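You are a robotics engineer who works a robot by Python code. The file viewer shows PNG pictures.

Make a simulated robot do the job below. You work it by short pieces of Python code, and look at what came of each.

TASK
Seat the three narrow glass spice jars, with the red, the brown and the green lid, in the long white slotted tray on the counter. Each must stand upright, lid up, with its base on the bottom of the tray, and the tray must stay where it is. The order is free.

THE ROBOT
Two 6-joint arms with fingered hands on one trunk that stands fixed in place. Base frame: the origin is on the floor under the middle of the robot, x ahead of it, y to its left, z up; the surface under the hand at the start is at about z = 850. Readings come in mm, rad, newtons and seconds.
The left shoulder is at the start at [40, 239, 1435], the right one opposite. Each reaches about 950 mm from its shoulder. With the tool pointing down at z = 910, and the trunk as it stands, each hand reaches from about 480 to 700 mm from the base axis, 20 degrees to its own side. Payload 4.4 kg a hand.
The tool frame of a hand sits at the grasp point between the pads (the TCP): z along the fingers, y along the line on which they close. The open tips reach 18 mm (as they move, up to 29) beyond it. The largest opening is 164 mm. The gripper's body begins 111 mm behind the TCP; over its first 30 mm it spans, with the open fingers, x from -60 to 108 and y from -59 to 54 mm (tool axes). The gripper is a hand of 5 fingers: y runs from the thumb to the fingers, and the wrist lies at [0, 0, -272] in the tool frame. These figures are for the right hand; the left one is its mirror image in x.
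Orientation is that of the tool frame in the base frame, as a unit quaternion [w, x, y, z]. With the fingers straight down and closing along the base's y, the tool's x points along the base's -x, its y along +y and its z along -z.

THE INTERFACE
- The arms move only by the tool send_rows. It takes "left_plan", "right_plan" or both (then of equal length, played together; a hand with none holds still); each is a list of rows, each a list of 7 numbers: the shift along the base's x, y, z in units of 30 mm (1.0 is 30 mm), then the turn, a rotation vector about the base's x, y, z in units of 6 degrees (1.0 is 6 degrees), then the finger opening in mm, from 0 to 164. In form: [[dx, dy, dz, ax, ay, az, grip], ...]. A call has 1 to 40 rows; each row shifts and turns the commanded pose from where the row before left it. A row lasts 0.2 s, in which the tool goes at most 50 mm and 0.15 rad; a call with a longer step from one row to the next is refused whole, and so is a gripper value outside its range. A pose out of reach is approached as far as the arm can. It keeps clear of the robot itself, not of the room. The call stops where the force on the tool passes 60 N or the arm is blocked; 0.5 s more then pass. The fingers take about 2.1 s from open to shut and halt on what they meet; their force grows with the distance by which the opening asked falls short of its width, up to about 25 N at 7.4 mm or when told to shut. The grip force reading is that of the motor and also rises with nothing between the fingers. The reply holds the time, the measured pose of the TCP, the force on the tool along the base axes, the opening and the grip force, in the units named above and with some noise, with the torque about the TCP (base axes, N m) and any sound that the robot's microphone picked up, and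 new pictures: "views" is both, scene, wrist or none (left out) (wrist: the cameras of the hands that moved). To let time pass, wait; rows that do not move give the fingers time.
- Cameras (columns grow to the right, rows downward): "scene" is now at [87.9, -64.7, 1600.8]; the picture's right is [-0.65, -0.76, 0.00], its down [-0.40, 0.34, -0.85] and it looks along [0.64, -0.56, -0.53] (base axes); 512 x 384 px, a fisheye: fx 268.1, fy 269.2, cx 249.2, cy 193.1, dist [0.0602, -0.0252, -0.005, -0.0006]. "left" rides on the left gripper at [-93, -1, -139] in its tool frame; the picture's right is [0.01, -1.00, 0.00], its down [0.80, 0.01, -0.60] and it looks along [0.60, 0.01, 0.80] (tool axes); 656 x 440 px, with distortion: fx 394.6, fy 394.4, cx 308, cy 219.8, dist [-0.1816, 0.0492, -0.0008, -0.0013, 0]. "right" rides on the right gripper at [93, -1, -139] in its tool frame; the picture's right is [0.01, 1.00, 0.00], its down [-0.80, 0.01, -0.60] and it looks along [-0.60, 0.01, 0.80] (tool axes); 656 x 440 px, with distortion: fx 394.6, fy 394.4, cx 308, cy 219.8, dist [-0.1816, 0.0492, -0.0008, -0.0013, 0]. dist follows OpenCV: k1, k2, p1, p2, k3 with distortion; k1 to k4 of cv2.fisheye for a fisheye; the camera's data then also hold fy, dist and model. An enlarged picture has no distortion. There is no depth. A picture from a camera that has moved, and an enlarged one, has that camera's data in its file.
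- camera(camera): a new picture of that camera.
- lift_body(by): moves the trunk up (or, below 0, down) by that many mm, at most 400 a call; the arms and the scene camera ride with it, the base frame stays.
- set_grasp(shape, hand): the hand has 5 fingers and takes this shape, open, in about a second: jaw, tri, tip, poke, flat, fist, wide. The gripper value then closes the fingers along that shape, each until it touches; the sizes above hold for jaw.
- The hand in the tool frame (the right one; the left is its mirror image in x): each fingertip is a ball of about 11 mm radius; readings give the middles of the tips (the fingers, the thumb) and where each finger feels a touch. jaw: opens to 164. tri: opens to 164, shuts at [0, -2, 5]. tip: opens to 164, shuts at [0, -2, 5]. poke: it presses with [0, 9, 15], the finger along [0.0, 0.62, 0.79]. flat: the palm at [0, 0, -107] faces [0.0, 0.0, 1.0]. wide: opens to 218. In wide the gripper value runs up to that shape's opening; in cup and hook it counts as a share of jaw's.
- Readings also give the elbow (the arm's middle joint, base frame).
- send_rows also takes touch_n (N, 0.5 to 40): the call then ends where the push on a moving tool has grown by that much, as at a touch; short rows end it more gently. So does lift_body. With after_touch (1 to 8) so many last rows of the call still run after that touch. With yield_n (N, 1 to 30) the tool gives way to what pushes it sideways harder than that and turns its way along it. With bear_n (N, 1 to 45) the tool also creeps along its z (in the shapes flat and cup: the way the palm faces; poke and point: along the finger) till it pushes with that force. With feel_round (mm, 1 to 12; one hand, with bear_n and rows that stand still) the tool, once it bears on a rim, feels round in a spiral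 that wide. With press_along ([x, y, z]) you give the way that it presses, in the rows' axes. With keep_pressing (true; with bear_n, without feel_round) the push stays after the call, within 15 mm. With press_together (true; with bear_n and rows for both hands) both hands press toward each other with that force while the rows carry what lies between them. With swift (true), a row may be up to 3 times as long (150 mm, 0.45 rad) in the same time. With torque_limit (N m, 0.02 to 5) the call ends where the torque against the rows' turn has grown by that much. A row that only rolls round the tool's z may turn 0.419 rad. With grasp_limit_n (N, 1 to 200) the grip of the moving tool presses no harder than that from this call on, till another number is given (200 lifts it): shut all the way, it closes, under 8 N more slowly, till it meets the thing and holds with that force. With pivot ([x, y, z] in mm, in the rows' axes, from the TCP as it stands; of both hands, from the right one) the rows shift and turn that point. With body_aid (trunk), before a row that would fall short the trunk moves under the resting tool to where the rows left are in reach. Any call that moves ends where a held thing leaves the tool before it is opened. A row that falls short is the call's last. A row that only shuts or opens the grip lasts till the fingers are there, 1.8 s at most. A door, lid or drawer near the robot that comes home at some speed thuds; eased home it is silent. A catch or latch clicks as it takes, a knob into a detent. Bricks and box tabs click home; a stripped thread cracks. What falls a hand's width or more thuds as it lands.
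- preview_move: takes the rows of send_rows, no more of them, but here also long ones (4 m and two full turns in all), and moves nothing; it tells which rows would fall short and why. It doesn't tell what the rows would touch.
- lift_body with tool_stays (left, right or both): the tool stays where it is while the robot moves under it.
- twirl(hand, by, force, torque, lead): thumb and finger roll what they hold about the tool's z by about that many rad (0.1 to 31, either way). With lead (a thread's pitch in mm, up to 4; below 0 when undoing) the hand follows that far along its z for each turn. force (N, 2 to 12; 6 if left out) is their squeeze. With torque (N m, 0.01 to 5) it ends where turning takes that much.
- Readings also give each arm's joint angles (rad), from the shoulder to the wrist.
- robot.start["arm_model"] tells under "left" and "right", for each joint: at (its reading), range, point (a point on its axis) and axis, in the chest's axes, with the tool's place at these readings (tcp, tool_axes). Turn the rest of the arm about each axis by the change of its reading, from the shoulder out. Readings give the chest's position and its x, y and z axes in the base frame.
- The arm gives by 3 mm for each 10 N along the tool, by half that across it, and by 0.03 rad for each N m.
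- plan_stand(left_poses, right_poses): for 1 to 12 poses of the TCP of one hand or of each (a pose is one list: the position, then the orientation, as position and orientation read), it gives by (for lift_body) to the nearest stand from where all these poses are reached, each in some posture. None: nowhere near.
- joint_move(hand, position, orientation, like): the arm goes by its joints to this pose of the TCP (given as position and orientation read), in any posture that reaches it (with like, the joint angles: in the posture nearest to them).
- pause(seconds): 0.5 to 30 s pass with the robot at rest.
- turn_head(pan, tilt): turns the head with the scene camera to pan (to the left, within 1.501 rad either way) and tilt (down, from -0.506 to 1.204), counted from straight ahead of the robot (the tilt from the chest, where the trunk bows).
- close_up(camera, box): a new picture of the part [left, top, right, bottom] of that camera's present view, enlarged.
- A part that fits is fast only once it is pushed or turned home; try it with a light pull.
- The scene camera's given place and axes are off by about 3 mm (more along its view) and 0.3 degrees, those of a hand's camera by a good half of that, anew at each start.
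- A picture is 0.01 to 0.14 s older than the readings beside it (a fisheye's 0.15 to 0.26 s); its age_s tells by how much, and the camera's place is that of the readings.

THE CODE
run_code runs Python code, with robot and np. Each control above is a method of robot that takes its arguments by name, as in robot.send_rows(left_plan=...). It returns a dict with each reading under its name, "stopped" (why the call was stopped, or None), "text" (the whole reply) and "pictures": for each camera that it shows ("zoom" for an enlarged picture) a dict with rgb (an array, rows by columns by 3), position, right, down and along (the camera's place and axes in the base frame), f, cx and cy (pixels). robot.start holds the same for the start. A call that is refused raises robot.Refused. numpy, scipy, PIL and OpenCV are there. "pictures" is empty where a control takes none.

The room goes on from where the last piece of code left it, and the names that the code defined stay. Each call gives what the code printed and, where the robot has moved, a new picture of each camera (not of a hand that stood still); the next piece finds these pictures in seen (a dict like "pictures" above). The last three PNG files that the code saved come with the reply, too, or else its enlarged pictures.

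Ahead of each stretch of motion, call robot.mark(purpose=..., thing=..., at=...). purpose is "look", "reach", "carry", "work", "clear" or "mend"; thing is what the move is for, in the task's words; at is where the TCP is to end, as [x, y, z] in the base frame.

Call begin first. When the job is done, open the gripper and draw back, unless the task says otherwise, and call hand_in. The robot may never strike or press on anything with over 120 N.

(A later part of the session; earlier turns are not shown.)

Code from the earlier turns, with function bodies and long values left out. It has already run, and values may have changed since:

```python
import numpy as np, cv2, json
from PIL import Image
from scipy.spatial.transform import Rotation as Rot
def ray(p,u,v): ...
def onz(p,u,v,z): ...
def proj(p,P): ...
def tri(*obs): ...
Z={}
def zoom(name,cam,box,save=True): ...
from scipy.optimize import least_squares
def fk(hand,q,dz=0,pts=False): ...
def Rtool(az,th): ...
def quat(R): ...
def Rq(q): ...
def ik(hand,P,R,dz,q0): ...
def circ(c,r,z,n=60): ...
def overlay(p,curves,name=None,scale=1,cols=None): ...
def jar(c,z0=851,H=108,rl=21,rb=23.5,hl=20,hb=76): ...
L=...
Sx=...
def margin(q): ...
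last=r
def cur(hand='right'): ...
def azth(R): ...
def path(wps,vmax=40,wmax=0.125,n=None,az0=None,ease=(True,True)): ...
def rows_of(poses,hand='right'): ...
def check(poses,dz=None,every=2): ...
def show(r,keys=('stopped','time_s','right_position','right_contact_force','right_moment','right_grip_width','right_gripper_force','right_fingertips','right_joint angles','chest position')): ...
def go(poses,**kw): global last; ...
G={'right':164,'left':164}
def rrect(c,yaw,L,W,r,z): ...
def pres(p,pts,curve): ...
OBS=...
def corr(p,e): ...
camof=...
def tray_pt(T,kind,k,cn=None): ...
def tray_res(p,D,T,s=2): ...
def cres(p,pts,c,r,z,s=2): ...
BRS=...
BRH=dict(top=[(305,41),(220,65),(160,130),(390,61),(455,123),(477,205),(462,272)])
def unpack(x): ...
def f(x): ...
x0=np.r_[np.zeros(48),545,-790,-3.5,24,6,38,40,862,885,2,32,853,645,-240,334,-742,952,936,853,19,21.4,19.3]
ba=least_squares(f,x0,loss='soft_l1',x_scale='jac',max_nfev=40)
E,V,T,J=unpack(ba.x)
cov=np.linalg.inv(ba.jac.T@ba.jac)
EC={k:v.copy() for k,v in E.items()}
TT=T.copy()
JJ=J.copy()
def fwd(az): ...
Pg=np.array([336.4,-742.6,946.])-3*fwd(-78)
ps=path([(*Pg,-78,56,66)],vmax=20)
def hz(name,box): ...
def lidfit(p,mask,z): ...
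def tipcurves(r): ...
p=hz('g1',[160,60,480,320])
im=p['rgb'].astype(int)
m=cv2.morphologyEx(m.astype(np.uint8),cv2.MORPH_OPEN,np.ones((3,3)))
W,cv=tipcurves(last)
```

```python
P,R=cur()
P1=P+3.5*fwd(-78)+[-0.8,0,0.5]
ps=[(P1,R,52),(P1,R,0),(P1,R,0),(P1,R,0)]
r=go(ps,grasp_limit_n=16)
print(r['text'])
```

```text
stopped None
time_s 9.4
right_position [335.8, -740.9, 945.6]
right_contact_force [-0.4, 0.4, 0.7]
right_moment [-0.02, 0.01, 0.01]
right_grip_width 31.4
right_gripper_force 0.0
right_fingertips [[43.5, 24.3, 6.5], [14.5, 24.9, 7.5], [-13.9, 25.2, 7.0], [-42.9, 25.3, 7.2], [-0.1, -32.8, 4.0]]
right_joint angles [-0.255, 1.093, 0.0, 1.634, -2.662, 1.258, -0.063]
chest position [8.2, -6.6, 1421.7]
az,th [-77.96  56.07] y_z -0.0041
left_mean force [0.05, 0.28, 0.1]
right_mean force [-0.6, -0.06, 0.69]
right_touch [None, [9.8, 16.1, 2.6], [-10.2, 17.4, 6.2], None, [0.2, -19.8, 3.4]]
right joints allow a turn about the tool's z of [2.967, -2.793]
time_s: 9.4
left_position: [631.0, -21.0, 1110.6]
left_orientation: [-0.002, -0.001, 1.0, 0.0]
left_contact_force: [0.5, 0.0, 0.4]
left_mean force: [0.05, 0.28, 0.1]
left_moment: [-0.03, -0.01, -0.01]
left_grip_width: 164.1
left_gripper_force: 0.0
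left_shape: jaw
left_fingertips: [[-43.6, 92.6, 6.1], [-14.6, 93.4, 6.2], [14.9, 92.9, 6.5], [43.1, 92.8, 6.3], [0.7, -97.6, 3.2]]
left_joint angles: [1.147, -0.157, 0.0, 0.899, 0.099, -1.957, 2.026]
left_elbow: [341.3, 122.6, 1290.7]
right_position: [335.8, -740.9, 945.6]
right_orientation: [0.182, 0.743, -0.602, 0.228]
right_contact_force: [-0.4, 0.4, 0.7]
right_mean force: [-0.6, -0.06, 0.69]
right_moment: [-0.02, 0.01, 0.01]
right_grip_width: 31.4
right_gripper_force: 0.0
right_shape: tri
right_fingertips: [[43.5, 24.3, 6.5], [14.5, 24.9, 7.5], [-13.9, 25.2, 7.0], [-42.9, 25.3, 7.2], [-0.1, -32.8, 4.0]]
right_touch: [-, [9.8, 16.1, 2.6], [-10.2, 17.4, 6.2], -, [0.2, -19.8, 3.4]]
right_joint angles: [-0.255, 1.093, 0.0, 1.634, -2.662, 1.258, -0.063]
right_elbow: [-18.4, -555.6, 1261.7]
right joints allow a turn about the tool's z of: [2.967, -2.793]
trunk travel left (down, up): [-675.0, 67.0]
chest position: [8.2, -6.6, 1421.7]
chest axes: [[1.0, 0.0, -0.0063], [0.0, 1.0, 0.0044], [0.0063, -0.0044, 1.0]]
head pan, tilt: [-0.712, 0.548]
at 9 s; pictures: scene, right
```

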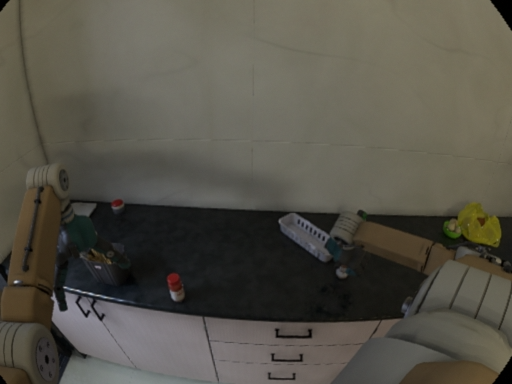

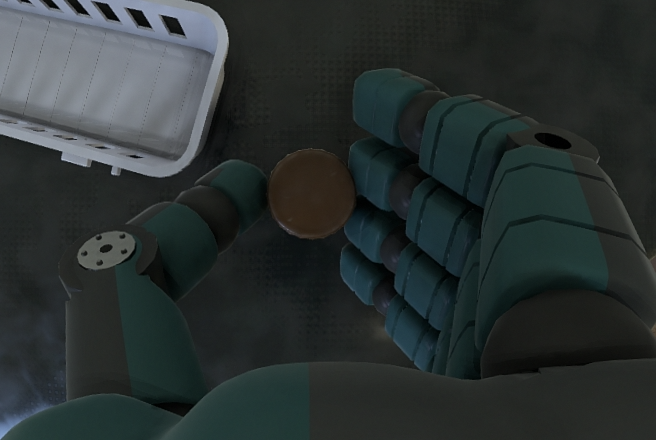

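```python
r=robot.pause(seconds=0.5); last=r; show(r)
p=hz('g2',[160,60,480,320]);W,cv=tipcurves(last)
overlay(p,cv+[circ([335.9,-743.9],18.95,951.3)],'a.png',2)
zoom('b','scene',[320,240,370,290])
```

```text
stopped None
time_s 9.9
right_position [335.8, -740.9, 945.7]
right_contact_force [-0.2, -0.7, 0.3]
right_moment [-0.02, 0.02, -0.02]
right_grip_width 31.2
right_gripper_force 11.3
right_fingertips [[43.5, 24.3, 6.5], [14.5, 24.9, 7.5], [-13.9, 25.2, 7.0], [-42.9, 25.3, 7.2], [-0.2, -33.7, 4.1]]
right_joint angles [-0.253, 1.093, 0.0, 1.634, -2.662, 1.26, -0.063]
chest position [8.2, -6.6, 1421.7]
az,th [-77.96  56.07] y_z -0.0041
left_mean force [-0.28, -0.21, -0.04]
right_mean force [-0.71, 0.01, 0.77]
right_touch [None, [10.2, 16.0, 4.1], [-9.8, 16.9, 6.0], None, [1.2, -20.8, 4.7]]
at 10 s; pictures: scene, a.png, b.png
```

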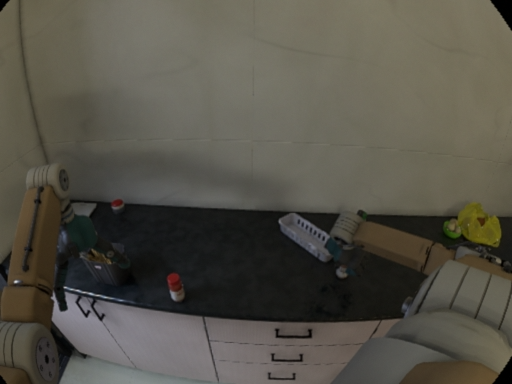

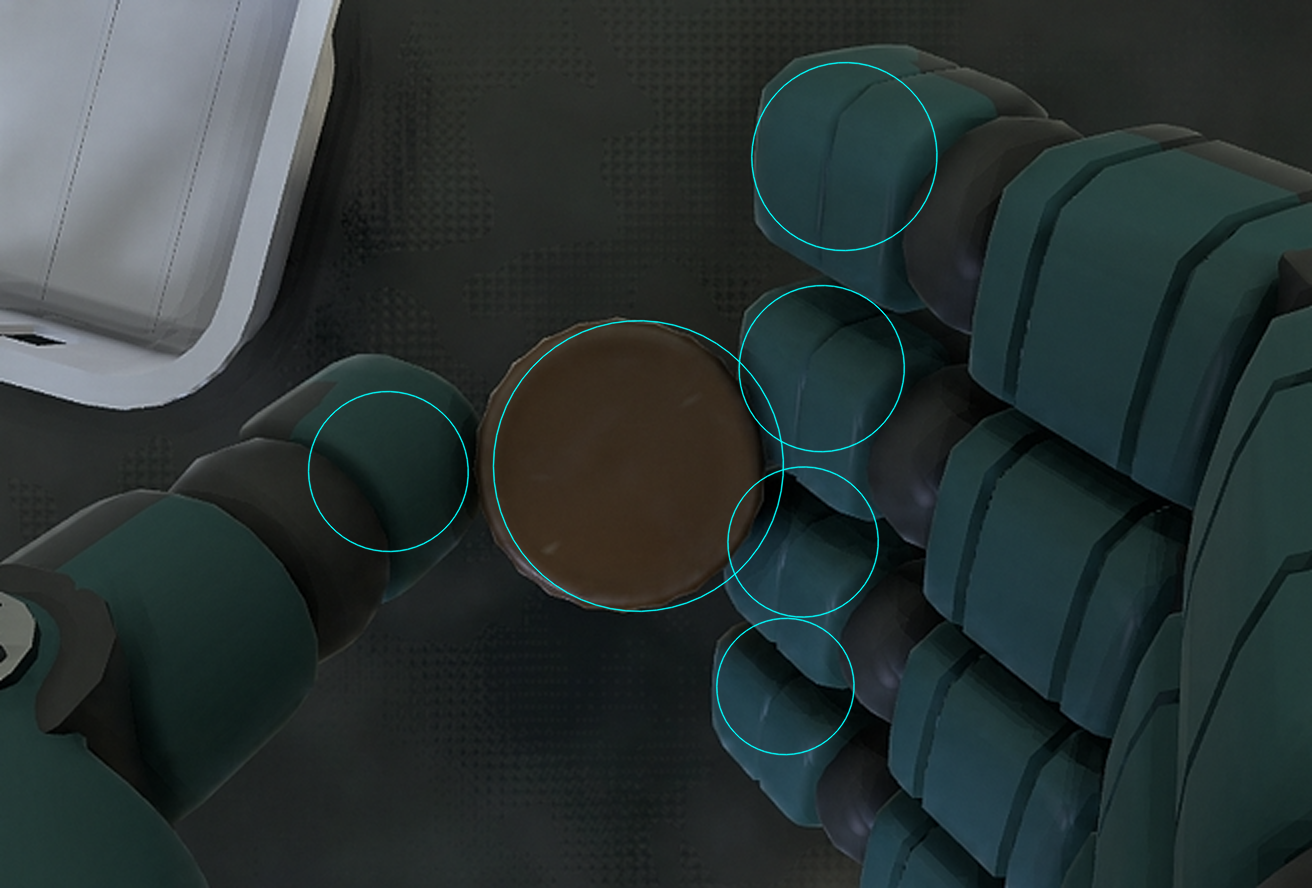

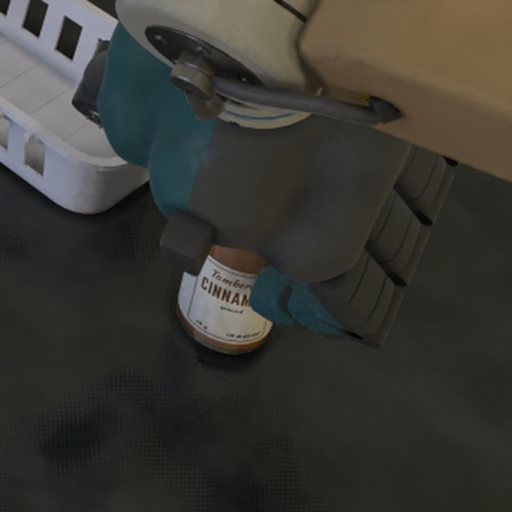

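```python
rim2={'tr_h':[(470,2),(800,94),(1140,198),(1210,243),(1246,330),(1207,500),(1150,700),(1105,750),(1035,765),(600,642),(200,530)],
 't1':[(0,166),(260,184),(380,228),(470,310),(560,525),(720,880)],
 't2':[(40,10),(200,268),(420,620)],
 's1':[(274,415),(295,388),(440,314),(480,310),(530,325),(700,430),(870,543)]}
def f(x):
    r=[]
    for k,pts in rim2.items():
        c,v=camof[k]; r+=pres(corr(Z[k],EC[c]+V[v]),(np.array(pts)+.5)/2-.5,rrect(TT[:2],TT[2],*x))
    return r
rr=least_squares(f,[285,102,22,898],loss='soft_l1',diff_step=1e-4);print(rr.x,rr.fun.round(1)); RIM=rr.x
def slot(u): a=np.radians(TT[2]); return TT[:2]+u*np.array([np.cos(a),np.sin(a)])
print(slot(68),slot(-6),slot(-80))
def tcp_for(xy,az,z,off=(3,-2)):
    a=np.radians(az); y=np.array([np.sin(a),-np.cos(a),0])
    return np.r_[xy,z]-off[0]*fwd(az)-off[1]*y
Ph=tcp_for(slot(68),-45,1012)
P,R=cur()
ps=path([(P[0]+4,P[1]-1,995,-77,56,0),(P[0]+60,P[1]-14,1030,-70,56,0),(Ph[0]-50,Ph[1]+8,1030,-50,56,0),(*Ph,-45,56,0)],vmax=30)
check(ps,every=1)
ps2=ps+[(Ph-[0,0,32],Rtool(-45,56),0),(Ph-[0,0,66],Rtool(-45,56),0)]
print(robot.preview_move(right_plan=rows_of(ps2))['text'])
print(ik('right',Ph-[0,0,66],Rtool(-45,56),0,[.5,.9,0,.7,-2.5,.9,-1.2]))
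```

```text
[279.54 102.27  22.26 900.67] [-0.2  0.6 -0.2 -1.1 -0.2  0.3  0.4  0.9  0.6  0.   0.3 -0.2 -0.3 -0.2  0.1 -1.  -0.1  0.6  0.5  0.1  0.2 -0.1  0.1 -0.6 -1.2 -0.1 -0.9]
[ 610.58 -795.62] [ 536.7  -791.37] [ 462.83 -787.12]
0 [ 336. -741.  954.] [-78.  56.] [-0.26  1.11  0.    1.65 -2.64  1.27 -0.05] 0.0 0
1 [ 337. -741.  973.] [-78.  56.] [-0.28  1.17  0.    1.69 -2.59  1.28 -0.03] 0.0 0
2 [ 342. -742. 1000.] [-77.  56.] [-0.3   1.27  0.    1.72 -2.51  1.27 -0.  ] 0.0 0
3 [ 363. -747. 1019.] [-74.  56.] [-0.26  1.3   0.    1.7  -2.47  1.27 -0.07] 0.0 0
4 [ 388. -753. 1029.] [-71.  56.] [-0.18  1.28  0.    1.65 -2.46  1.26 -0.18] 0.0 0
5 [ 416. -759. 1030.] [-67.  56.] [-0.1   1.23  0.    1.57 -2.48  1.26 -0.31] 0.0 0
6 [ 444. -765. 1030.] [-64.  56.] [-0.01  1.18  0.    1.48 -2.49  1.24 -0.44] 0.0 0
7 [ 472. -771. 1030.] [-60.  56.] [ 0.08  1.13  0.    1.39 -2.51  1.22 -0.57] 0.0 0
8 [ 500. -776. 1030.] [-57.  56.] [ 0.17  1.09  0.    1.29 -2.51  1.19 -0.7 ] 0.0 0
9 [ 528. -782. 1030.] [-53.  56.] [ 0.26  1.05  0.    1.17 -2.52  1.15 -0.83] 0.0 0
10 [ 556. -787. 1030.] [-50.  56.] [ 0.37  1.01  0.    1.04 -2.53  1.11 -0.97] 0.0 0
11 [ 583. -791. 1024.] [-47.  56.] [ 0.48  0.97  0.    0.86 -2.54  1.05 -1.1 ] 0.0 0
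12 [ 599. -794. 1016.] [-46.  56.] [ 0.56  0.93  0.    0.72 -2.55  0.99 -1.2 ] 0.0 0
13 [ 607. -795. 1012.] [-45.  56.] [ 0.61  0.92  0.    0.65 -2.55  0.96 -1.25] 0.0 0
right hand would fall short: row 16 (row 16: the arm is stretched; short by 22.0 mm and 0.0 rad; the last pose is in reach with the trunk moved by -50.0 mm; with body_aid the robot looks for a place from which the rows are in reach)
right fingertips at the last pose, as now bent (base frame): [[618.0, -842.0, 966.0], [601.0, -825.0, 949.0], [584.0, -808.0, 934.0], [568.0, -791.0, 917.0], [633.0, -774.0, 944.0]]
(array([ 0.79,  0.83,  0.  ,  0.18, -2.54,  0.67, -1.45]), np.float64(2.1067397367478264))
at 10 s; pictures: scene
```

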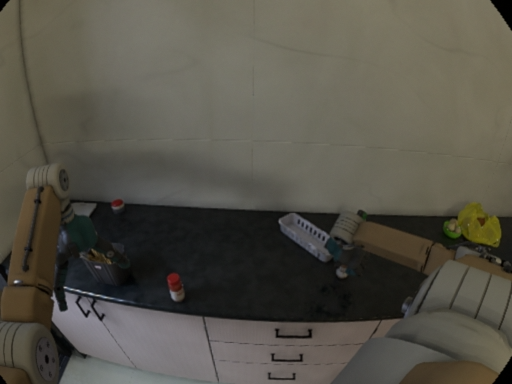

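```python
Ph=tcp_for(slot(68),-45,1030)
robot.mark(purpose='carry',thing='spice jar with the brown lid',at=[float(Ph[0]),float(Ph[1]),949])
ps=path([(P[0]+4,P[1]-1,995,-77,56,0),(P[0]+60,P[1]-14,1030,-70,56,0),(*Ph,-45,56,0)],vmax=28)
r=go(ps)
p=hz('h1',[160,60,480,320])
zoom('b','scene',[262,185,332,255])
```

```text
stopped None
time_s 13.4
right_position [607.1, -796.0, 1030.0]
right_contact_force [-0.7, -0.3, -1.6]
right_moment [0.04, -0.04, -0.05]
right_grip_width 31.1
right_gripper_force 16.1
right_fingertips [[43.2, 23.9, 6.8], [13.8, 24.9, 6.4], [-13.7, 24.2, 7.1], [-42.1, 24.5, 7.4], [0.0, -32.3, 3.3]]
right_joint angles [0.585, 0.951, 0.0, 0.73, -2.529, 1.009, -1.222]
chest position [10.6, -5.7, 1422.4]
az,th [-44.79  56.13] y_z -0.0044
right_touch [None, [10.9, 15.7, 2.7], [-10.2, 17.3, 4.4], None, [0.6, -20.8, 2.8]]
right joints allow a turn about the tool's z of [4.189, -1.745]
at 13 s; pictures: scene, right, b.png
```

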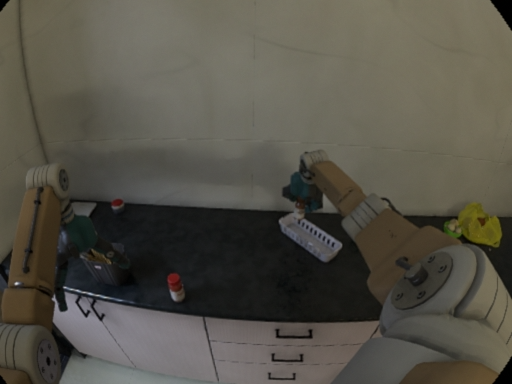

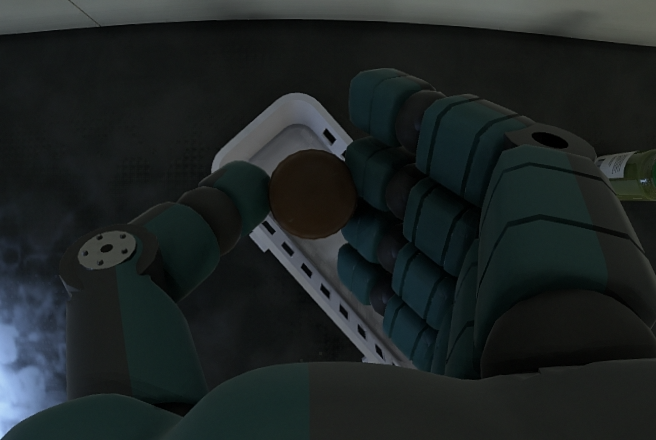

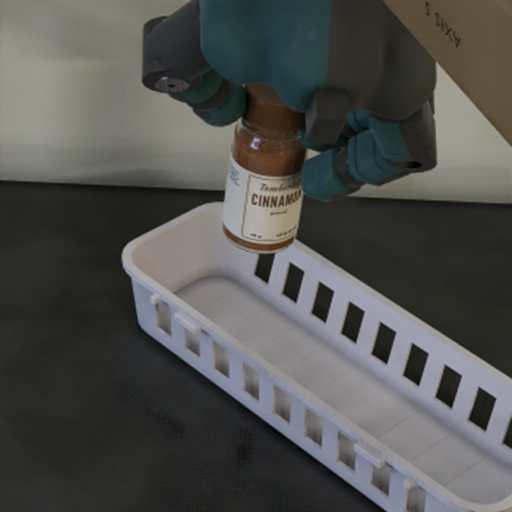

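```python
def sz(name,box):
    p=corr(zoom(name,'scene',box,False),EC['scene']); Z[name+'_c']=p; return p
def jarc(c,ztop): return [circ(c,18.95,ztop-1),circ(c,19.75,ztop-16.9),circ(c,21.4,ztop-26),circ(c,21.4,ztop-100.1)]
def trayc(): return [rrect(TT[:2],TT[2],*RIM),rrect(TT[:2],TT[2],240,71.8,14,TT[11])]
P,R=cur(); az=azth(R)[0]
c=(P+3*fwd(az)-2*R[:,1])[:2]; print(c,slot(68))
overlay(Z['h1_c'],jarc(c,P[2]+6.7)+trayc(),'a.png',2)
p=sz('h1s',[275,190,325,240]); overlay(p,jarc(c,P[2]+6.7)+trayc(),'b.png',2)
p=hz('gr_h',[576,130,656,220]); Image.fromarray(p['rgb']).save('c.png')
print(onz(corr(Z['gr_s'],EC['scene']),226,292,852))
```

```text
[ 610.64 -796.69] [ 610.58 -795.62]
[  426.81 -1016.57   852.  ]
at 13 s; pictures: a.png, b.png, c.png
```

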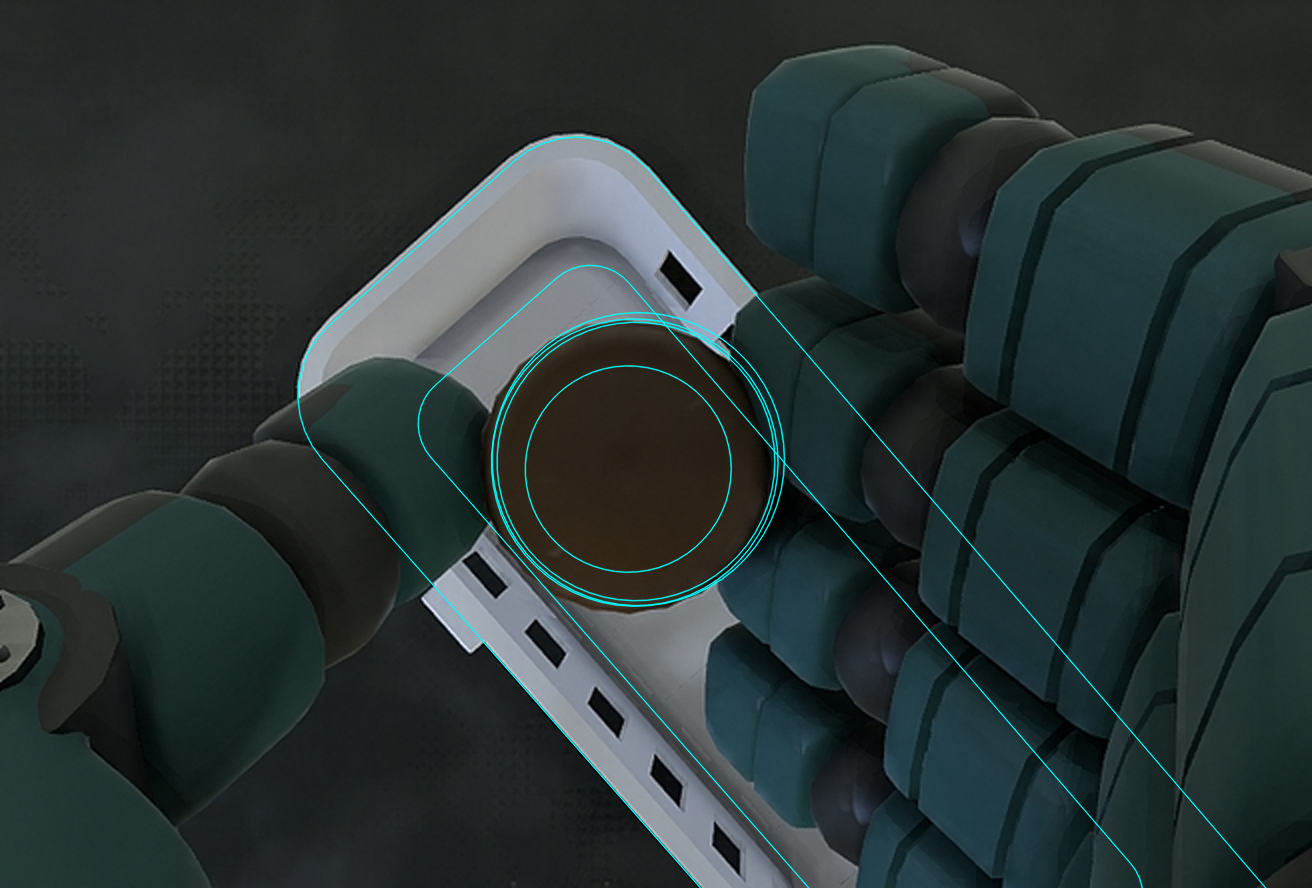

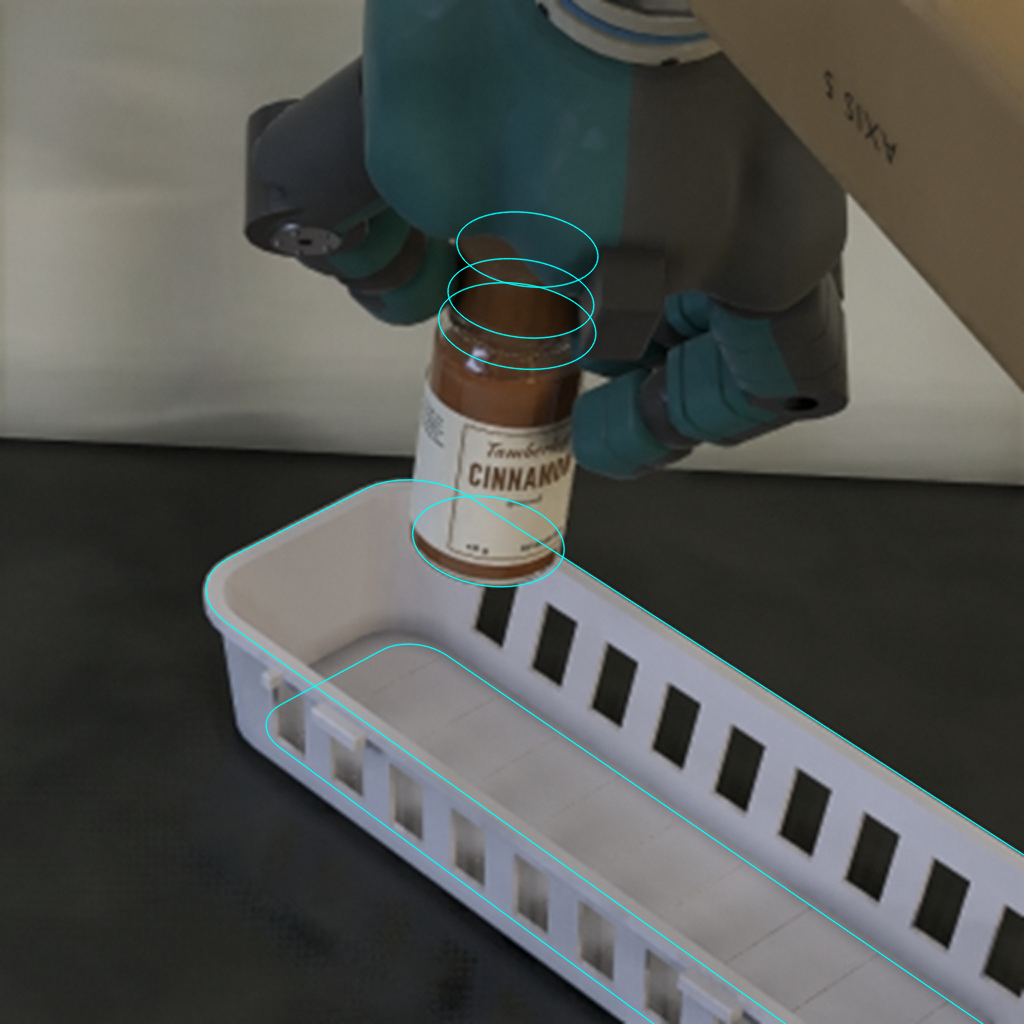

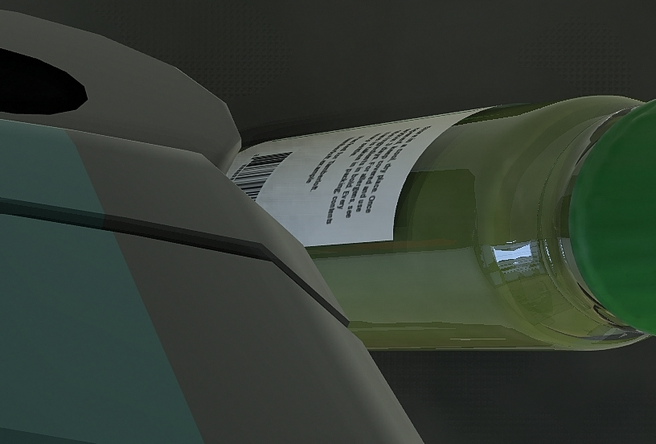

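```python
r=robot.lift_body(by=-70); last=r; show(r)
P,R=cur()
if r['stopped'] is None and np.linalg.norm(P[:2]-Ph[:2])<5 and P[2]>953:
    n=int(np.ceil((P[2]-942)/3))
    ps=[(P+[0,0,-3*(i+1)],R,0) for i in range(n)]
    print(robot.preview_move(right_plan=rows_of(ps))['text'])
    r=go(ps,touch_n=2.5)
    p=sz('s',[275,190,335,250]); Image.fromarray(p['rgb']).resize((1024,1024),Image.BICUBIC).save('b.png')
```

```text
stopped None
time_s 14.8
right_position [607.7, -797.8, 962.3]
right_contact_force [0.2, 0.3, -1.8]
right_moment [0.01, -0.01, 0.03]
right_grip_width 31.1
right_gripper_force 16.1
right_fingertips [[43.2, 23.9, 6.8], [13.8, 24.9, 6.4], [-13.7, 24.2, 7.1], [-42.1, 24.5, 7.4], [0.0, -32.3, 3.3]]
right_joint angles [0.581, 0.955, 0.0, 0.733, -2.527, 1.007, -1.218]
chest position [10.9, -7.2, 1354.1]
az,th [-44.91  56.  ] y_z -0.0039
right_touch [None, [10.2, 15.8, 3.6], [-10.0, 16.8, 5.1], None, [1.1, -20.2, 3.6]]
every row is in reach
right fingertips at the last pose, as now bent (base frame): [[619.0, -841.0, 959.0], [602.0, -824.0, 942.0], [585.0, -808.0, 927.0], [568.0, -790.0, 910.0], [632.0, -775.0, 938.0]]
stopped stopped in row 7 (right hand): the force on the tool changed by as much as was asked; the commanded pose now lies on the row's line, as far along as the tool got
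time_s 16.6
right_position [608.2, -795.6, 947.8]
right_contact_force [0.0, -0.1, 0.3]
right_moment [0.0, 0.06, -0.01]
right_grip_width 31.1
right_gripper_force 16.4
right_fingertips [[43.2, 23.9, 6.8], [13.8, 24.9, 6.4], [-13.7, 24.2, 7.1], [-42.1, 24.5, 7.4], [0.1, -30.8, 2.9]]
right_joint angles [0.592, 0.935, 0.0, 0.689, -2.532, 0.97, -1.234]
chest position [11.0, -7.0, 1354.0]
az,th [-44.79  56.13] y_z -0.0044
right_touch [None, [11.1, 16.2, 2.4], [-9.8, 17.3, 4.9], None, [1.7, -20.4, 3.2]]
right joints allow a turn about the tool's z of [4.189, -1.745]
stopped in row 7 (right hand) the force on the tool changed by as much as was asked; the commanded pose now lies on the row's line, as far along as the tool got
at 17 s; pictures: scene, right, left, b.png
```

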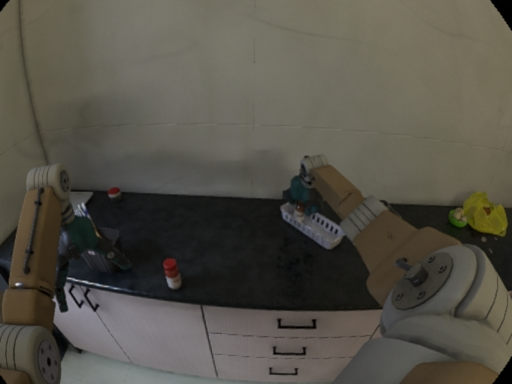

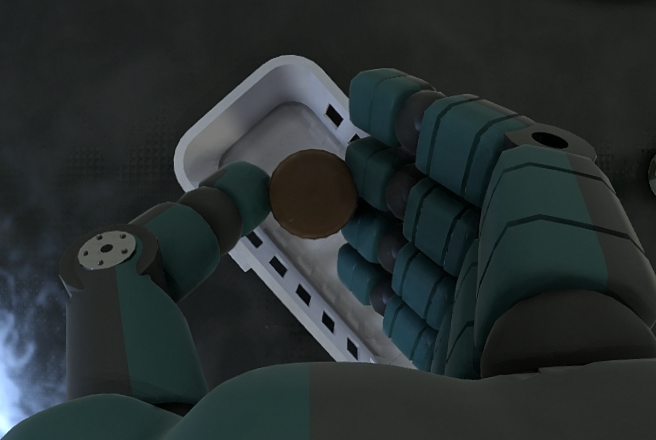

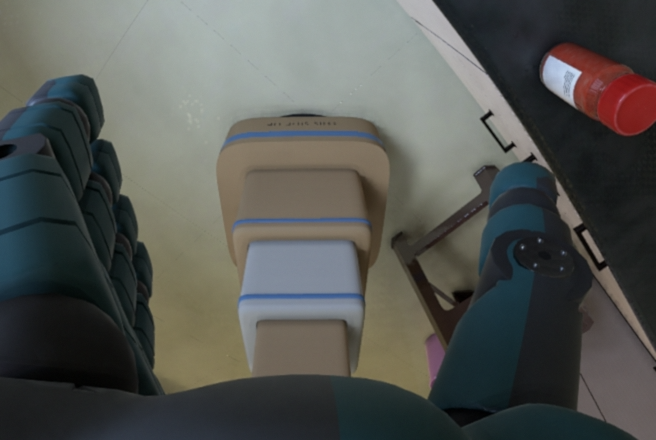

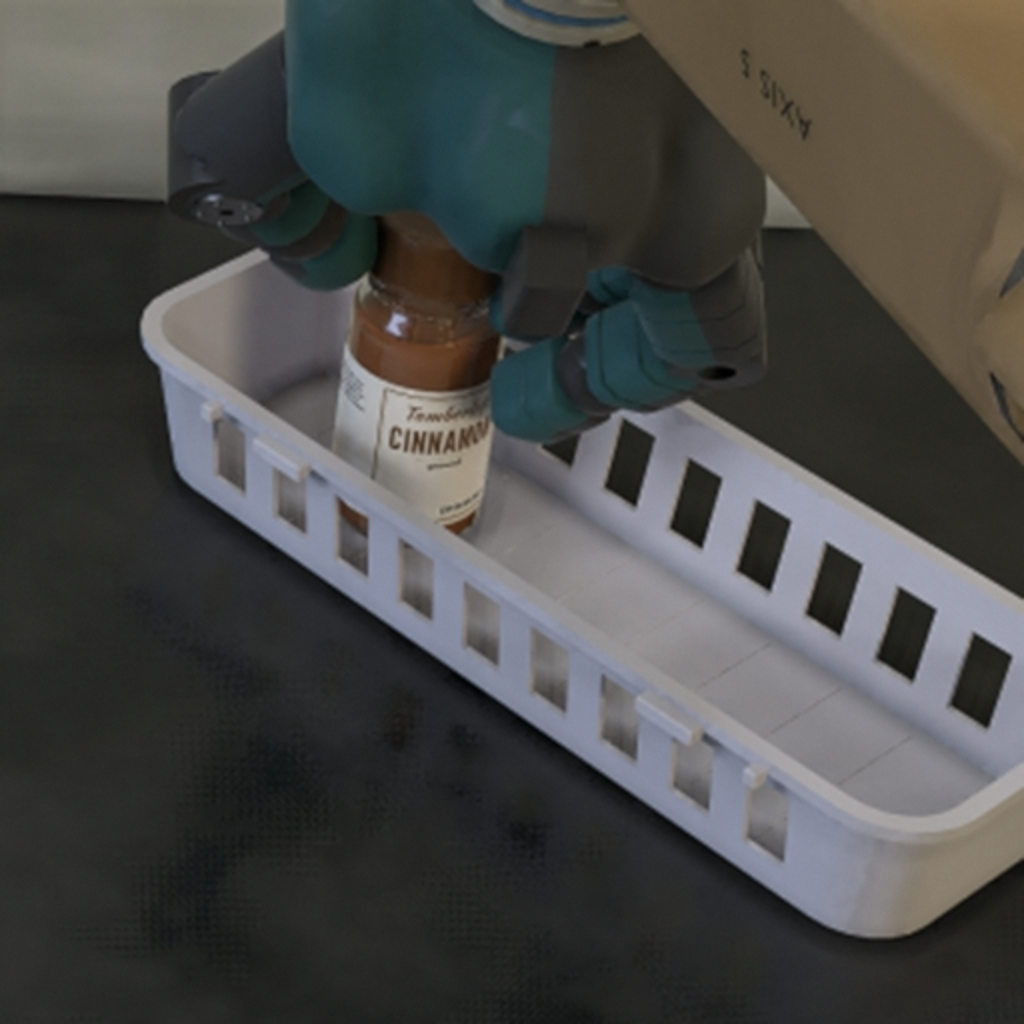

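```python
Gc=np.array([427,-1016.5])
for dz in (-170,-200,-240,-280):
    for th in (34,38,42,46):
        out=[]
        for az in (-70,-62,-55):
            q,e=ik('right',tcp_for(Gc,az,942,(4,0)),Rtool(az,th),dz,[0.3,1.3,0,.8,-2.3,0.8,-1.1]); out.append((round(q[3],2),round(q[4],2),round(e,1)))
        q,e=ik('right',tcp_for(slot(-6),-45,944),Rtool(-45,th),dz,[0.1,1.3,0,1.4,-2.4,1,-.6])
        q2,e2=ik('right',tcp_for(slot(-6),-45,1025),Rtool(-45,th),dz,[0.1,1.3,0,1.4,-2.4,1,-.6])
        print(dz,th,np.array(out).tolist(),q,round(e,1),q2[:2],round(e2,1))
for th in (38,42,46,50):
    print(th,robot.plan_stand(right_poses=[[*map(float,tcp_for(Gc,-62,942,(4,0))),*quat(Rtool(-62,th))]])['text'])
```

```text
-170 34 [[0.73, -2.7, 0.0], [0.75, -2.48, 0.0], [0.72, -2.2, 0.0]] [-0.02  1.21  0.    1.5  -2.73  0.86 -0.53] 0.0 [-0.05  1.43] 0.0
-170 38 [[0.66, -2.59, 0.0], [0.68, -2.37, 0.0], [0.64, -2.11, 0.0]] [ 0.01  1.23  0.    1.47 -2.61  0.9  -0.62] 0.0 [-0.    1.43] 0.0
-170 42 [[0.54, -2.52, 0.0], [0.56, -2.3, 0.0], [0.52, -2.07, 0.0]] [ 0.05  1.24  0.    1.43 -2.51  0.95 -0.71] 0.0 [0.06 1.43] 0.0
-170 46 [[0.3, -2.5, 0.0], [0.35, -2.27, 0.0], [0.24, -2.08, 0.0]] [ 0.11  1.24  0.    1.38 -2.42  1.01 -0.79] 0.0 [0.12 1.41] 0.0
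-200 34 [[0.8, -2.65, 0.0], [0.81, -2.43, 0.0], [0.78, -2.18, 0.0]] [-0.03  1.29  0.    1.53 -2.66  0.88 -0.51] 0.0 [-0.06  1.52] 0.0
-200 38 [[0.72, -2.55, 0.0], [0.74, -2.34, 0.0], [0.71, -2.1, 0.0]] [ 0.    1.3   0.    1.5  -2.55  0.92 -0.6 ] 0.0 [-0.01  1.51] 0.0
-200 42 [[0.61, -2.49, 0.0], [0.63, -2.28, 0.0], [0.59, -2.06, 0.0]] [ 0.05  1.31  0.    1.46 -2.45  0.98 -0.69] 0.0 [0.06 1.49] 0.0
-200 46 [[0.43, -2.47, 0.0], [0.46, -2.26, 0.0], [0.4, -2.08, 0.0]] [ 0.11  1.3   0.    1.41 -2.36  1.04 -0.78] 0.0 [0.14 1.46] 0.0
-240 34 [[0.86, -2.58, 0.0], [0.87, -2.37, 0.0], [0.84, -2.13, 0.0]] [-0.05  1.4   0.    1.57 -2.57  0.9  -0.48] 0.0 [-0.09  1.65] 0.0
-240 38 [[0.78, -2.5, 0.0], [0.79, -2.28, 0.0], [0.76, -2.06, 0.0]] [-0.    1.41  0.    1.53 -2.46  0.95 -0.58] 0.0 [-0.01  1.62] 0.0
-240 42 [[0.67, -2.46, 0.0], [0.69, -2.24, 0.0], [0.65, -2.04, 0.0]] [ 0.05  1.4   0.    1.48 -2.36  1.   -0.68] 0.0 [0.08 1.58] 0.0
-240 46 [[0.51, -2.45, 0.0], [0.53, -2.25, 0.0], [0.49, -2.07, 0.0]] [ 0.12  1.39  0.    1.43 -2.29  1.07 -0.78] 0.0 [0.18 1.53] 0.0
-280 34 [[0.89, -2.52, 0.0], [0.9, -2.3, 0.0], [0.88, -2.06, 0.0]] [-0.06  1.52  0.    1.59 -2.47  0.9  -0.45] 0.0 [-0.14  1.8 ] 0.0
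-280 38 [[0.81, -2.46, 0.0], [0.82, -2.23, 0.0], [0.79, -2.01, 0.0]] [-0.01  1.51  0.    1.55 -2.36  0.96 -0.57] 0.0 [-0.01  1.72] 0.0
-280 42 [[0.7, -2.43, 0.0], [0.71, -2.21, 0.0], [0.68, -2.02, 0.0]] [ 0.06  1.49  0.    1.5  -2.27  1.03 -0.68] 0.0 [0.12 1.64] 0.0
-280 46 [[0.53, -2.45, 0.0], [0.56, -2.25, 0.0], [0.51, -2.08, 0.0]] [ 0.14  1.46  0.    1.44 -2.21  1.11 -0.78] 0.0 [0.23 1.58] 0.0
38 by: -300.0
42 by: None
46 by: None
50 by: None
at 17 s; pictures: scene
```

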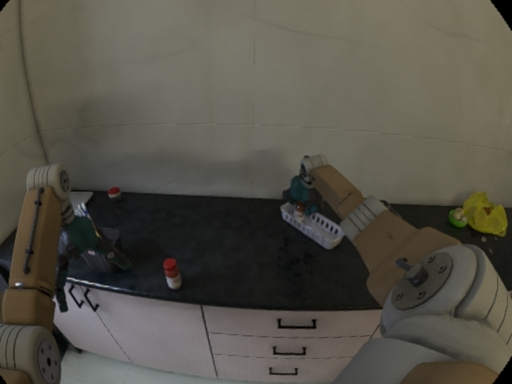

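```python
dznow=last['chest position'][2]-1421.7
for dz in (-200,-240,-280):
    for th in (36,39,42):
        Pt=tcp_for(Gc,-63,942+dznow-dz,(4,0))
        ps=path([(560,-780,1050,-50,50,60),(*Pt,-63,th,60)])
        t=robot.preview_move(right_plan=rows_of(ps))['text'].split('\n')[0]
        print(dz,th,t[:170])
```

```text
-200 36 every row is in reach
-200 39 every row is in reach
-200 42 every row is in reach
-240 36 every row is in reach
-240 39 every row is in reach
-240 42 every row is in reach
-280 36 every row is in reach
-280 39 every row is in reach
-280 42 every row is in reach
at 17 s; pictures: scene
```

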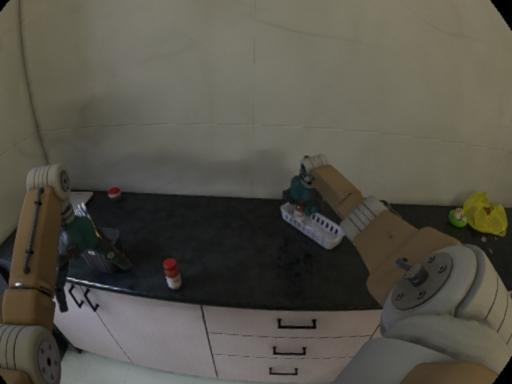

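```python
P,R=cur()
Pc=P+[0,0,72]-14*fwd(-45)
robot.mark(purpose='clear',thing='spice jar with the brown lid',at=[float(v) for v in Pc])
G['right']=66
ps=[(P,R,66)]+path([(*Pc,-45,55,76)],vmax=28,ease=(True,False))
r=go(ps)
Pg=tcp_for(Gc,-63,942+152,(4.5,0))
ps=path([(560,-835,1065,-50,50,80),(*Pg,-63,41,84)],vmax=36)
check(ps)
N=len(ps); w=np.ones(N); w[[0,-1]]=.3; w[[1,-2]]=.65; w/=w.sum()
lrows=[[*map(float,np.array([-80,140,0])*k/30),0,0,0,164] for k in w]
print(robot.preview_move(right_plan=rows_of(ps),left_plan=lrows)['text'])
```

```text
stopped None
time_s 19.1
right_position [598.7, -785.4, 1021.8]
right_contact_force [0.7, -0.4, -1.1]
right_moment [0.0, -0.01, 0.02]
right_grip_width 74.3
right_gripper_force 0.1
right_fingertips [[42.7, 48.3, 7.4], [14.1, 49.2, 6.8], [-14.4, 49.3, 7.7], [-42.6, 49.5, 7.8], [0.1, -51.0, 1.9]]
right_joint angles [0.506, 1.037, 0.0, 0.981, -2.508, 1.161, -1.094]
chest position [10.1, -6.4, 1354.2]
az,th [-45.5   55.02] y_z 0.0063
right joints allow a turn about the tool's z of [4.014, -1.745]
0 [ 594. -791. 1029.] [-46.  54.] [ 0.5   1.04  0.    0.97 -2.51  1.16 -1.09] 0.0 77
2 [ 566. -827. 1061.] [-49.  51.] [ 0.42  1.14  0.    1.05 -2.46  1.13 -1.01] 0.0 80
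4 [ 526. -879. 1078.] [-54.  47.] [ 0.32  1.24  0.    1.04 -2.41  1.04 -0.95] 0.0 82
6 [ 485. -933. 1088.] [-58.  44.] [ 0.25  1.3   0.    0.97 -2.36  0.93 -0.93] 0.0 83
8 [ 444. -987. 1093.] [-61.  42.] [ 0.25  1.33  0.    0.81 -2.32  0.83 -1.  ] 0.0 84
10 [  425. -1012.  1094.] [-63.  41.] [ 0.29  1.33  0.    0.7  -2.3   0.79 -1.07] 0.0 84
left hand would fall short: row 3, 4, 5, 6, 7, 8, 9, 10, 11 (row 3: joint 5 at its end (1 is at the shoulder); short by 11.0 mm and 0.0 rad; no clear posture reaches the last pose from here; it does with the tool turned by [-0.524, 0.0, 0.0] rad about the base axes; with body_aid the robot looks for a place from which the rows are in reach)
left fingertips at the last pose, as now bent (base frame): [[591.0, 214.0, 1036.0], [562.0, 214.0, 1036.0], [534.0, 214.0, 1036.0], [505.0, 214.0, 1036.0], [549.0, 24.0, 1039.0]]
right fingertips at the last pose, as now bent (base frame): [[396.0, -1065.0, 1121.0], [387.0, -1048.0, 1099.0], [379.0, -1032.0, 1078.0], [370.0, -1015.0, 1056.0], [471.0, -992.0, 1091.0]]
at 19 s; pictures: scene, right
```

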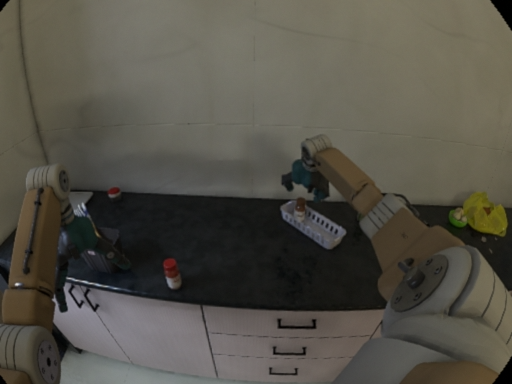

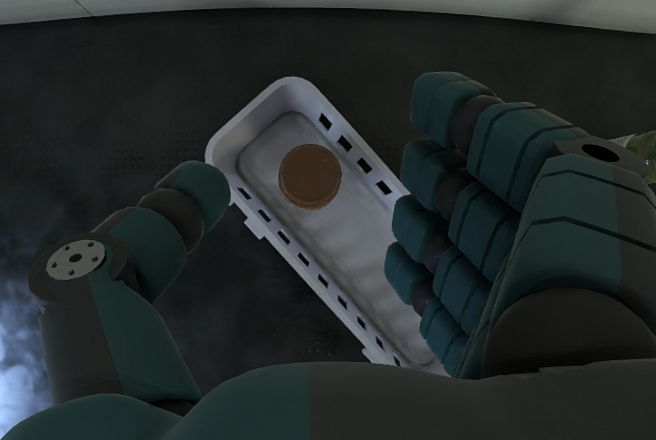

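```python
for d,rv in (([10,130,0],[0,-10,0]),([0,130,0],[0,-14,0]),([40,130,0],[0,0,0])):
    lrows=[[*map(float,np.array(d)*k/30),*map(float,np.array(rv)*k/6),164] for k in w]
    print(d,rv,robot.preview_move(right_plan=rows_of(ps),left_plan=lrows)['text'])
print(proj(seen['scene'],[[640,110,890],[740,220,890],[640,110,0]]))
zoom('b','scene',[0,190,190,384])
```

```text
[10, 130, 0] [0, -10, 0] every row is in reach
left fingertips at the last pose, as now bent (base frame): [[681.0, 204.0, 1044.0], [653.0, 204.0, 1039.0], [625.0, 204.0, 1034.0], [597.0, 204.0, 1029.0], [639.0, 14.0, 1039.0]]
right fingertips at the last pose, as now bent (base frame): [[396.0, -1065.0, 1121.0], [387.0, -1048.0, 1099.0], [379.0, -1032.0, 1078.0], [370.0, -1015.0, 1056.0], [471.0, -992.0, 1091.0]]
[0, 130, 0] [0, -14, 0] every row is in reach
left fingertips at the last pose, as now bent (base frame): [[671.0, 204.0, 1047.0], [643.0, 204.0, 1040.0], [616.0, 204.0, 1033.0], [588.0, 204.0, 1026.0], [630.0, 14.0, 1039.0]]
right fingertips at the last pose, as now bent (base frame): [[396.0, -1065.0, 1121.0], [387.0, -1048.0, 1099.0], [379.0, -1032.0, 1078.0], [370.0, -1015.0, 1056.0], [471.0, -992.0, 1091.0]]
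[40, 130, 0] [0, 0, 0] every row is in reach
left fingertips at the last pose, as now bent (base frame): [[711.0, 204.0, 1036.0], [682.0, 204.0, 1036.0], [654.0, 204.0, 1036.0], [625.0, 204.0, 1036.0], [669.0, 14.0, 1039.0]]
right fingertips at the last pose, as now bent (base frame): [[396.0, -1065.0, 1121.0], [387.0, -1048.0, 1099.0], [379.0, -1032.0, 1078.0], [370.0, -1015.0, 1056.0], [471.0, -992.0, 1091.0]]
[[ 73.24 331.35]
 [ 36.89 320.6 ]
 [154.66 412.42]]
at 19 s; pictures: scene, b.png
```

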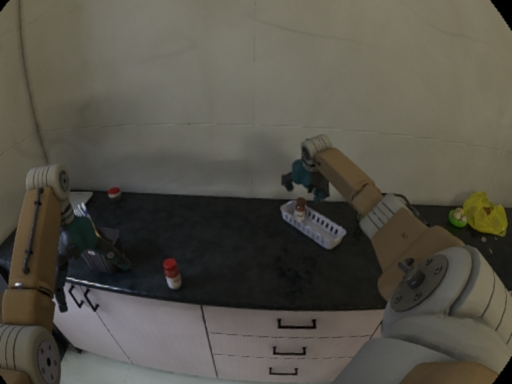

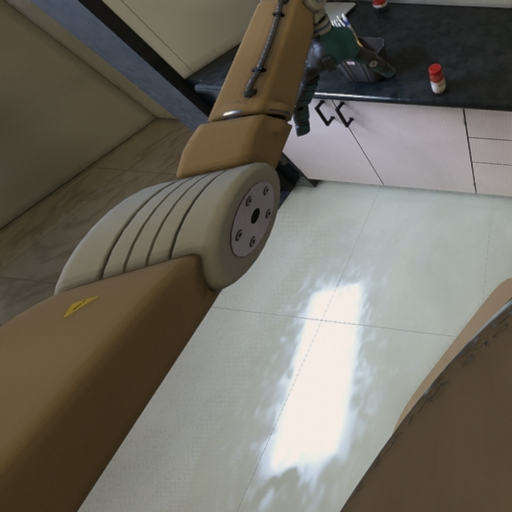

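```python
lrows=[[*map(float,np.array([40,130,0])*k/30),0,0,0,164] for k in w]
robot.mark(purpose='reach',thing='spice jar with the green lid',at=[float(Pg[0]),float(Pg[1]),942])
r=go(ps,left_plan=lrows)
print(r['left_position'])
p=hz('gr1',[255,110,395,230]); Image.fromarray(p['rgb']).resize((1312,888),Image.BICUBIC).save('a.png')
```

```text
stopped None
time_s 22.6
right_position [425.1, -1013.9, 1095.3]
right_contact_force [0.0, 0.0, 0.5]
right_moment [-0.02, -0.04, 0.02]
right_grip_width 82.0
right_gripper_force 0.1
right_fingertips [[43.2, 52.4, 7.2], [13.9, 51.6, 5.9], [-14.0, 52.2, 7.6], [-43.0, 52.4, 6.9], [-0.1, -55.6, 2.9]]
right_joint angles [0.26, 1.344, 0.0, 0.723, -2.272, 0.778, -1.059]
chest position [9.2, -5.5, 1353.4]
az,th [-62.77  41.01] y_z 0.0001
left joints allow a turn about the tool's z of [4.887, -1.047]
right joints allow a turn about the tool's z of [4.014, -1.92]
[668.9, 110.5, 1040.2]
at 23 s; pictures: scene, right, left, a.png
```

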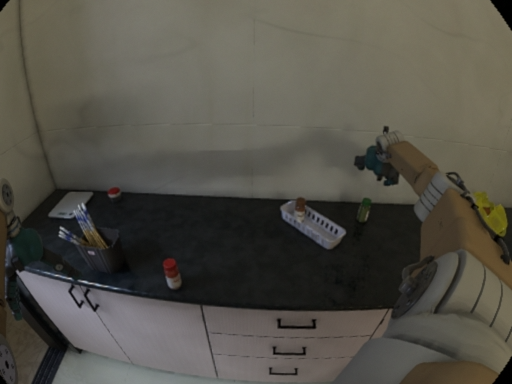

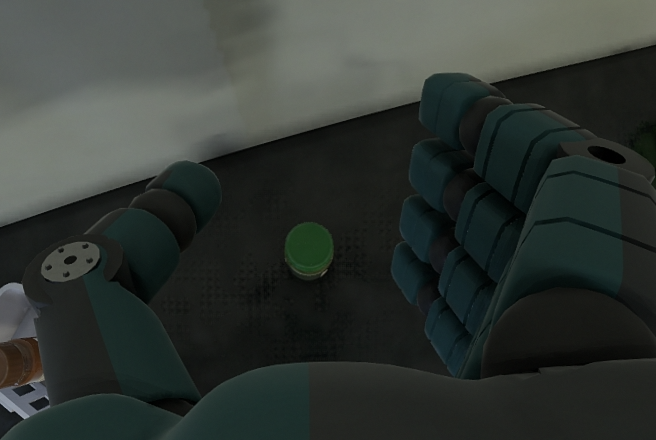

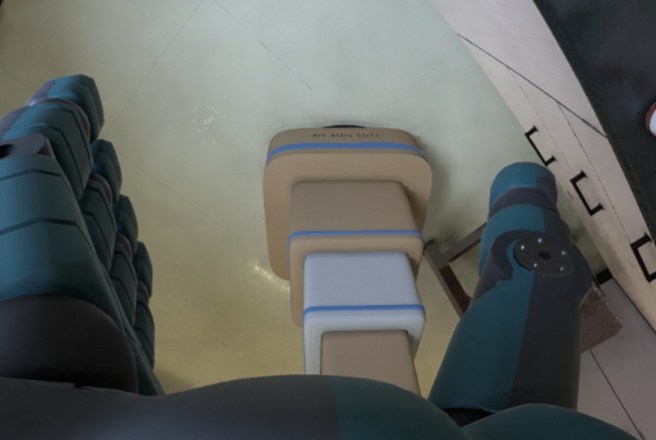

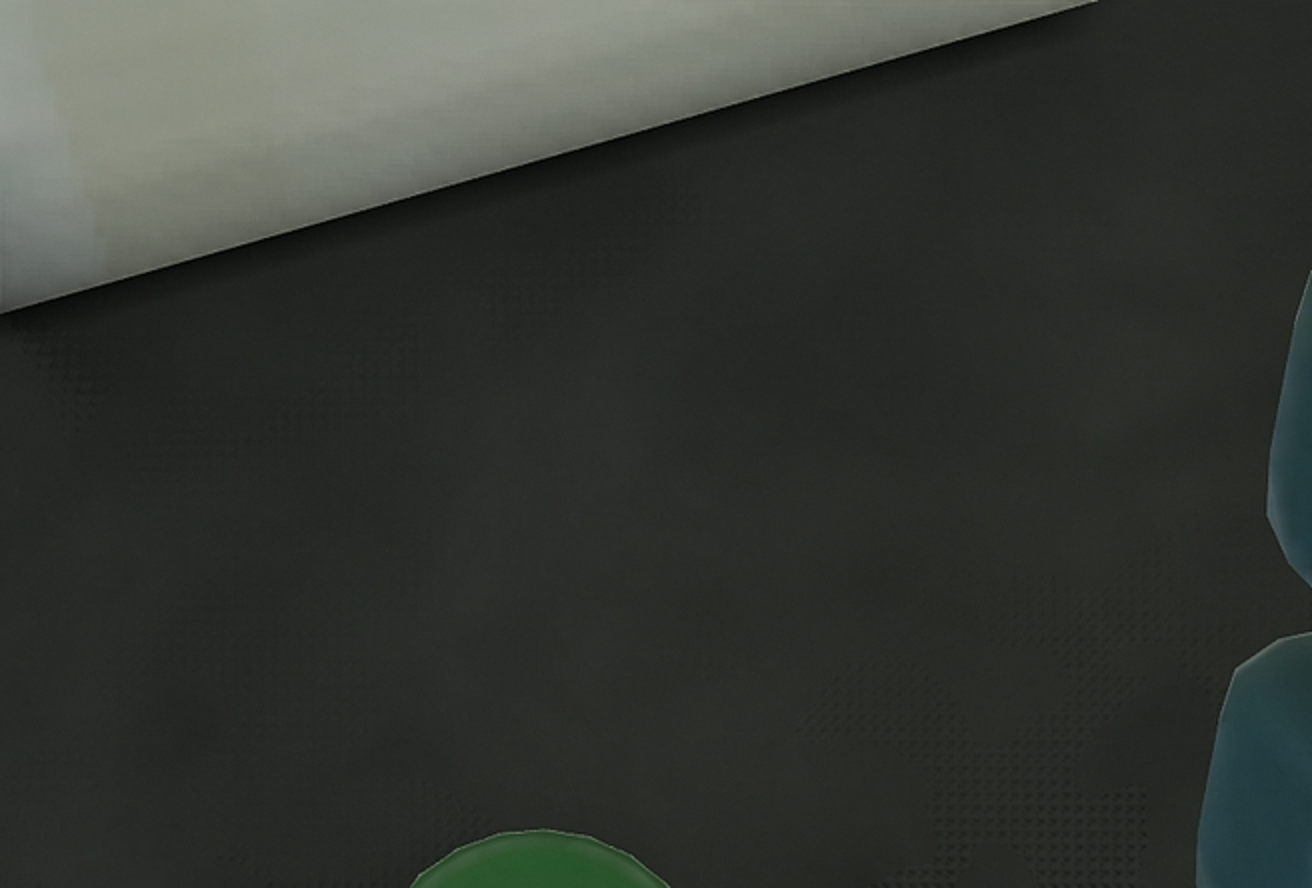

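```python
p=hz('gr1',[260,212,360,288])
im=p['rgb'].astype(int); m=(im[...,1]-im[...,0]>22)
m=cv2.morphologyEx(m.astype(np.uint8),cv2.MORPH_OPEN,np.ones((3,3)))
print(lidfit(p,m,951.3))
overlay(p,jarc(Gc,952.3),'a.png',2)
p=sz('gr2',[344,190,384,230]); overlay(p,jarc(Gc,952.3),'b.png',2)
p=sz('t',[272,188,352,268]); overlay(p,jarc(slot(68),955)+trayc(),'c.png',2)
```

```text
(array([  425.63, -1011.15,    19.39]), np.float64(0.25941997881335865))
at 23 s; pictures: a.png, b.png, c.png
```

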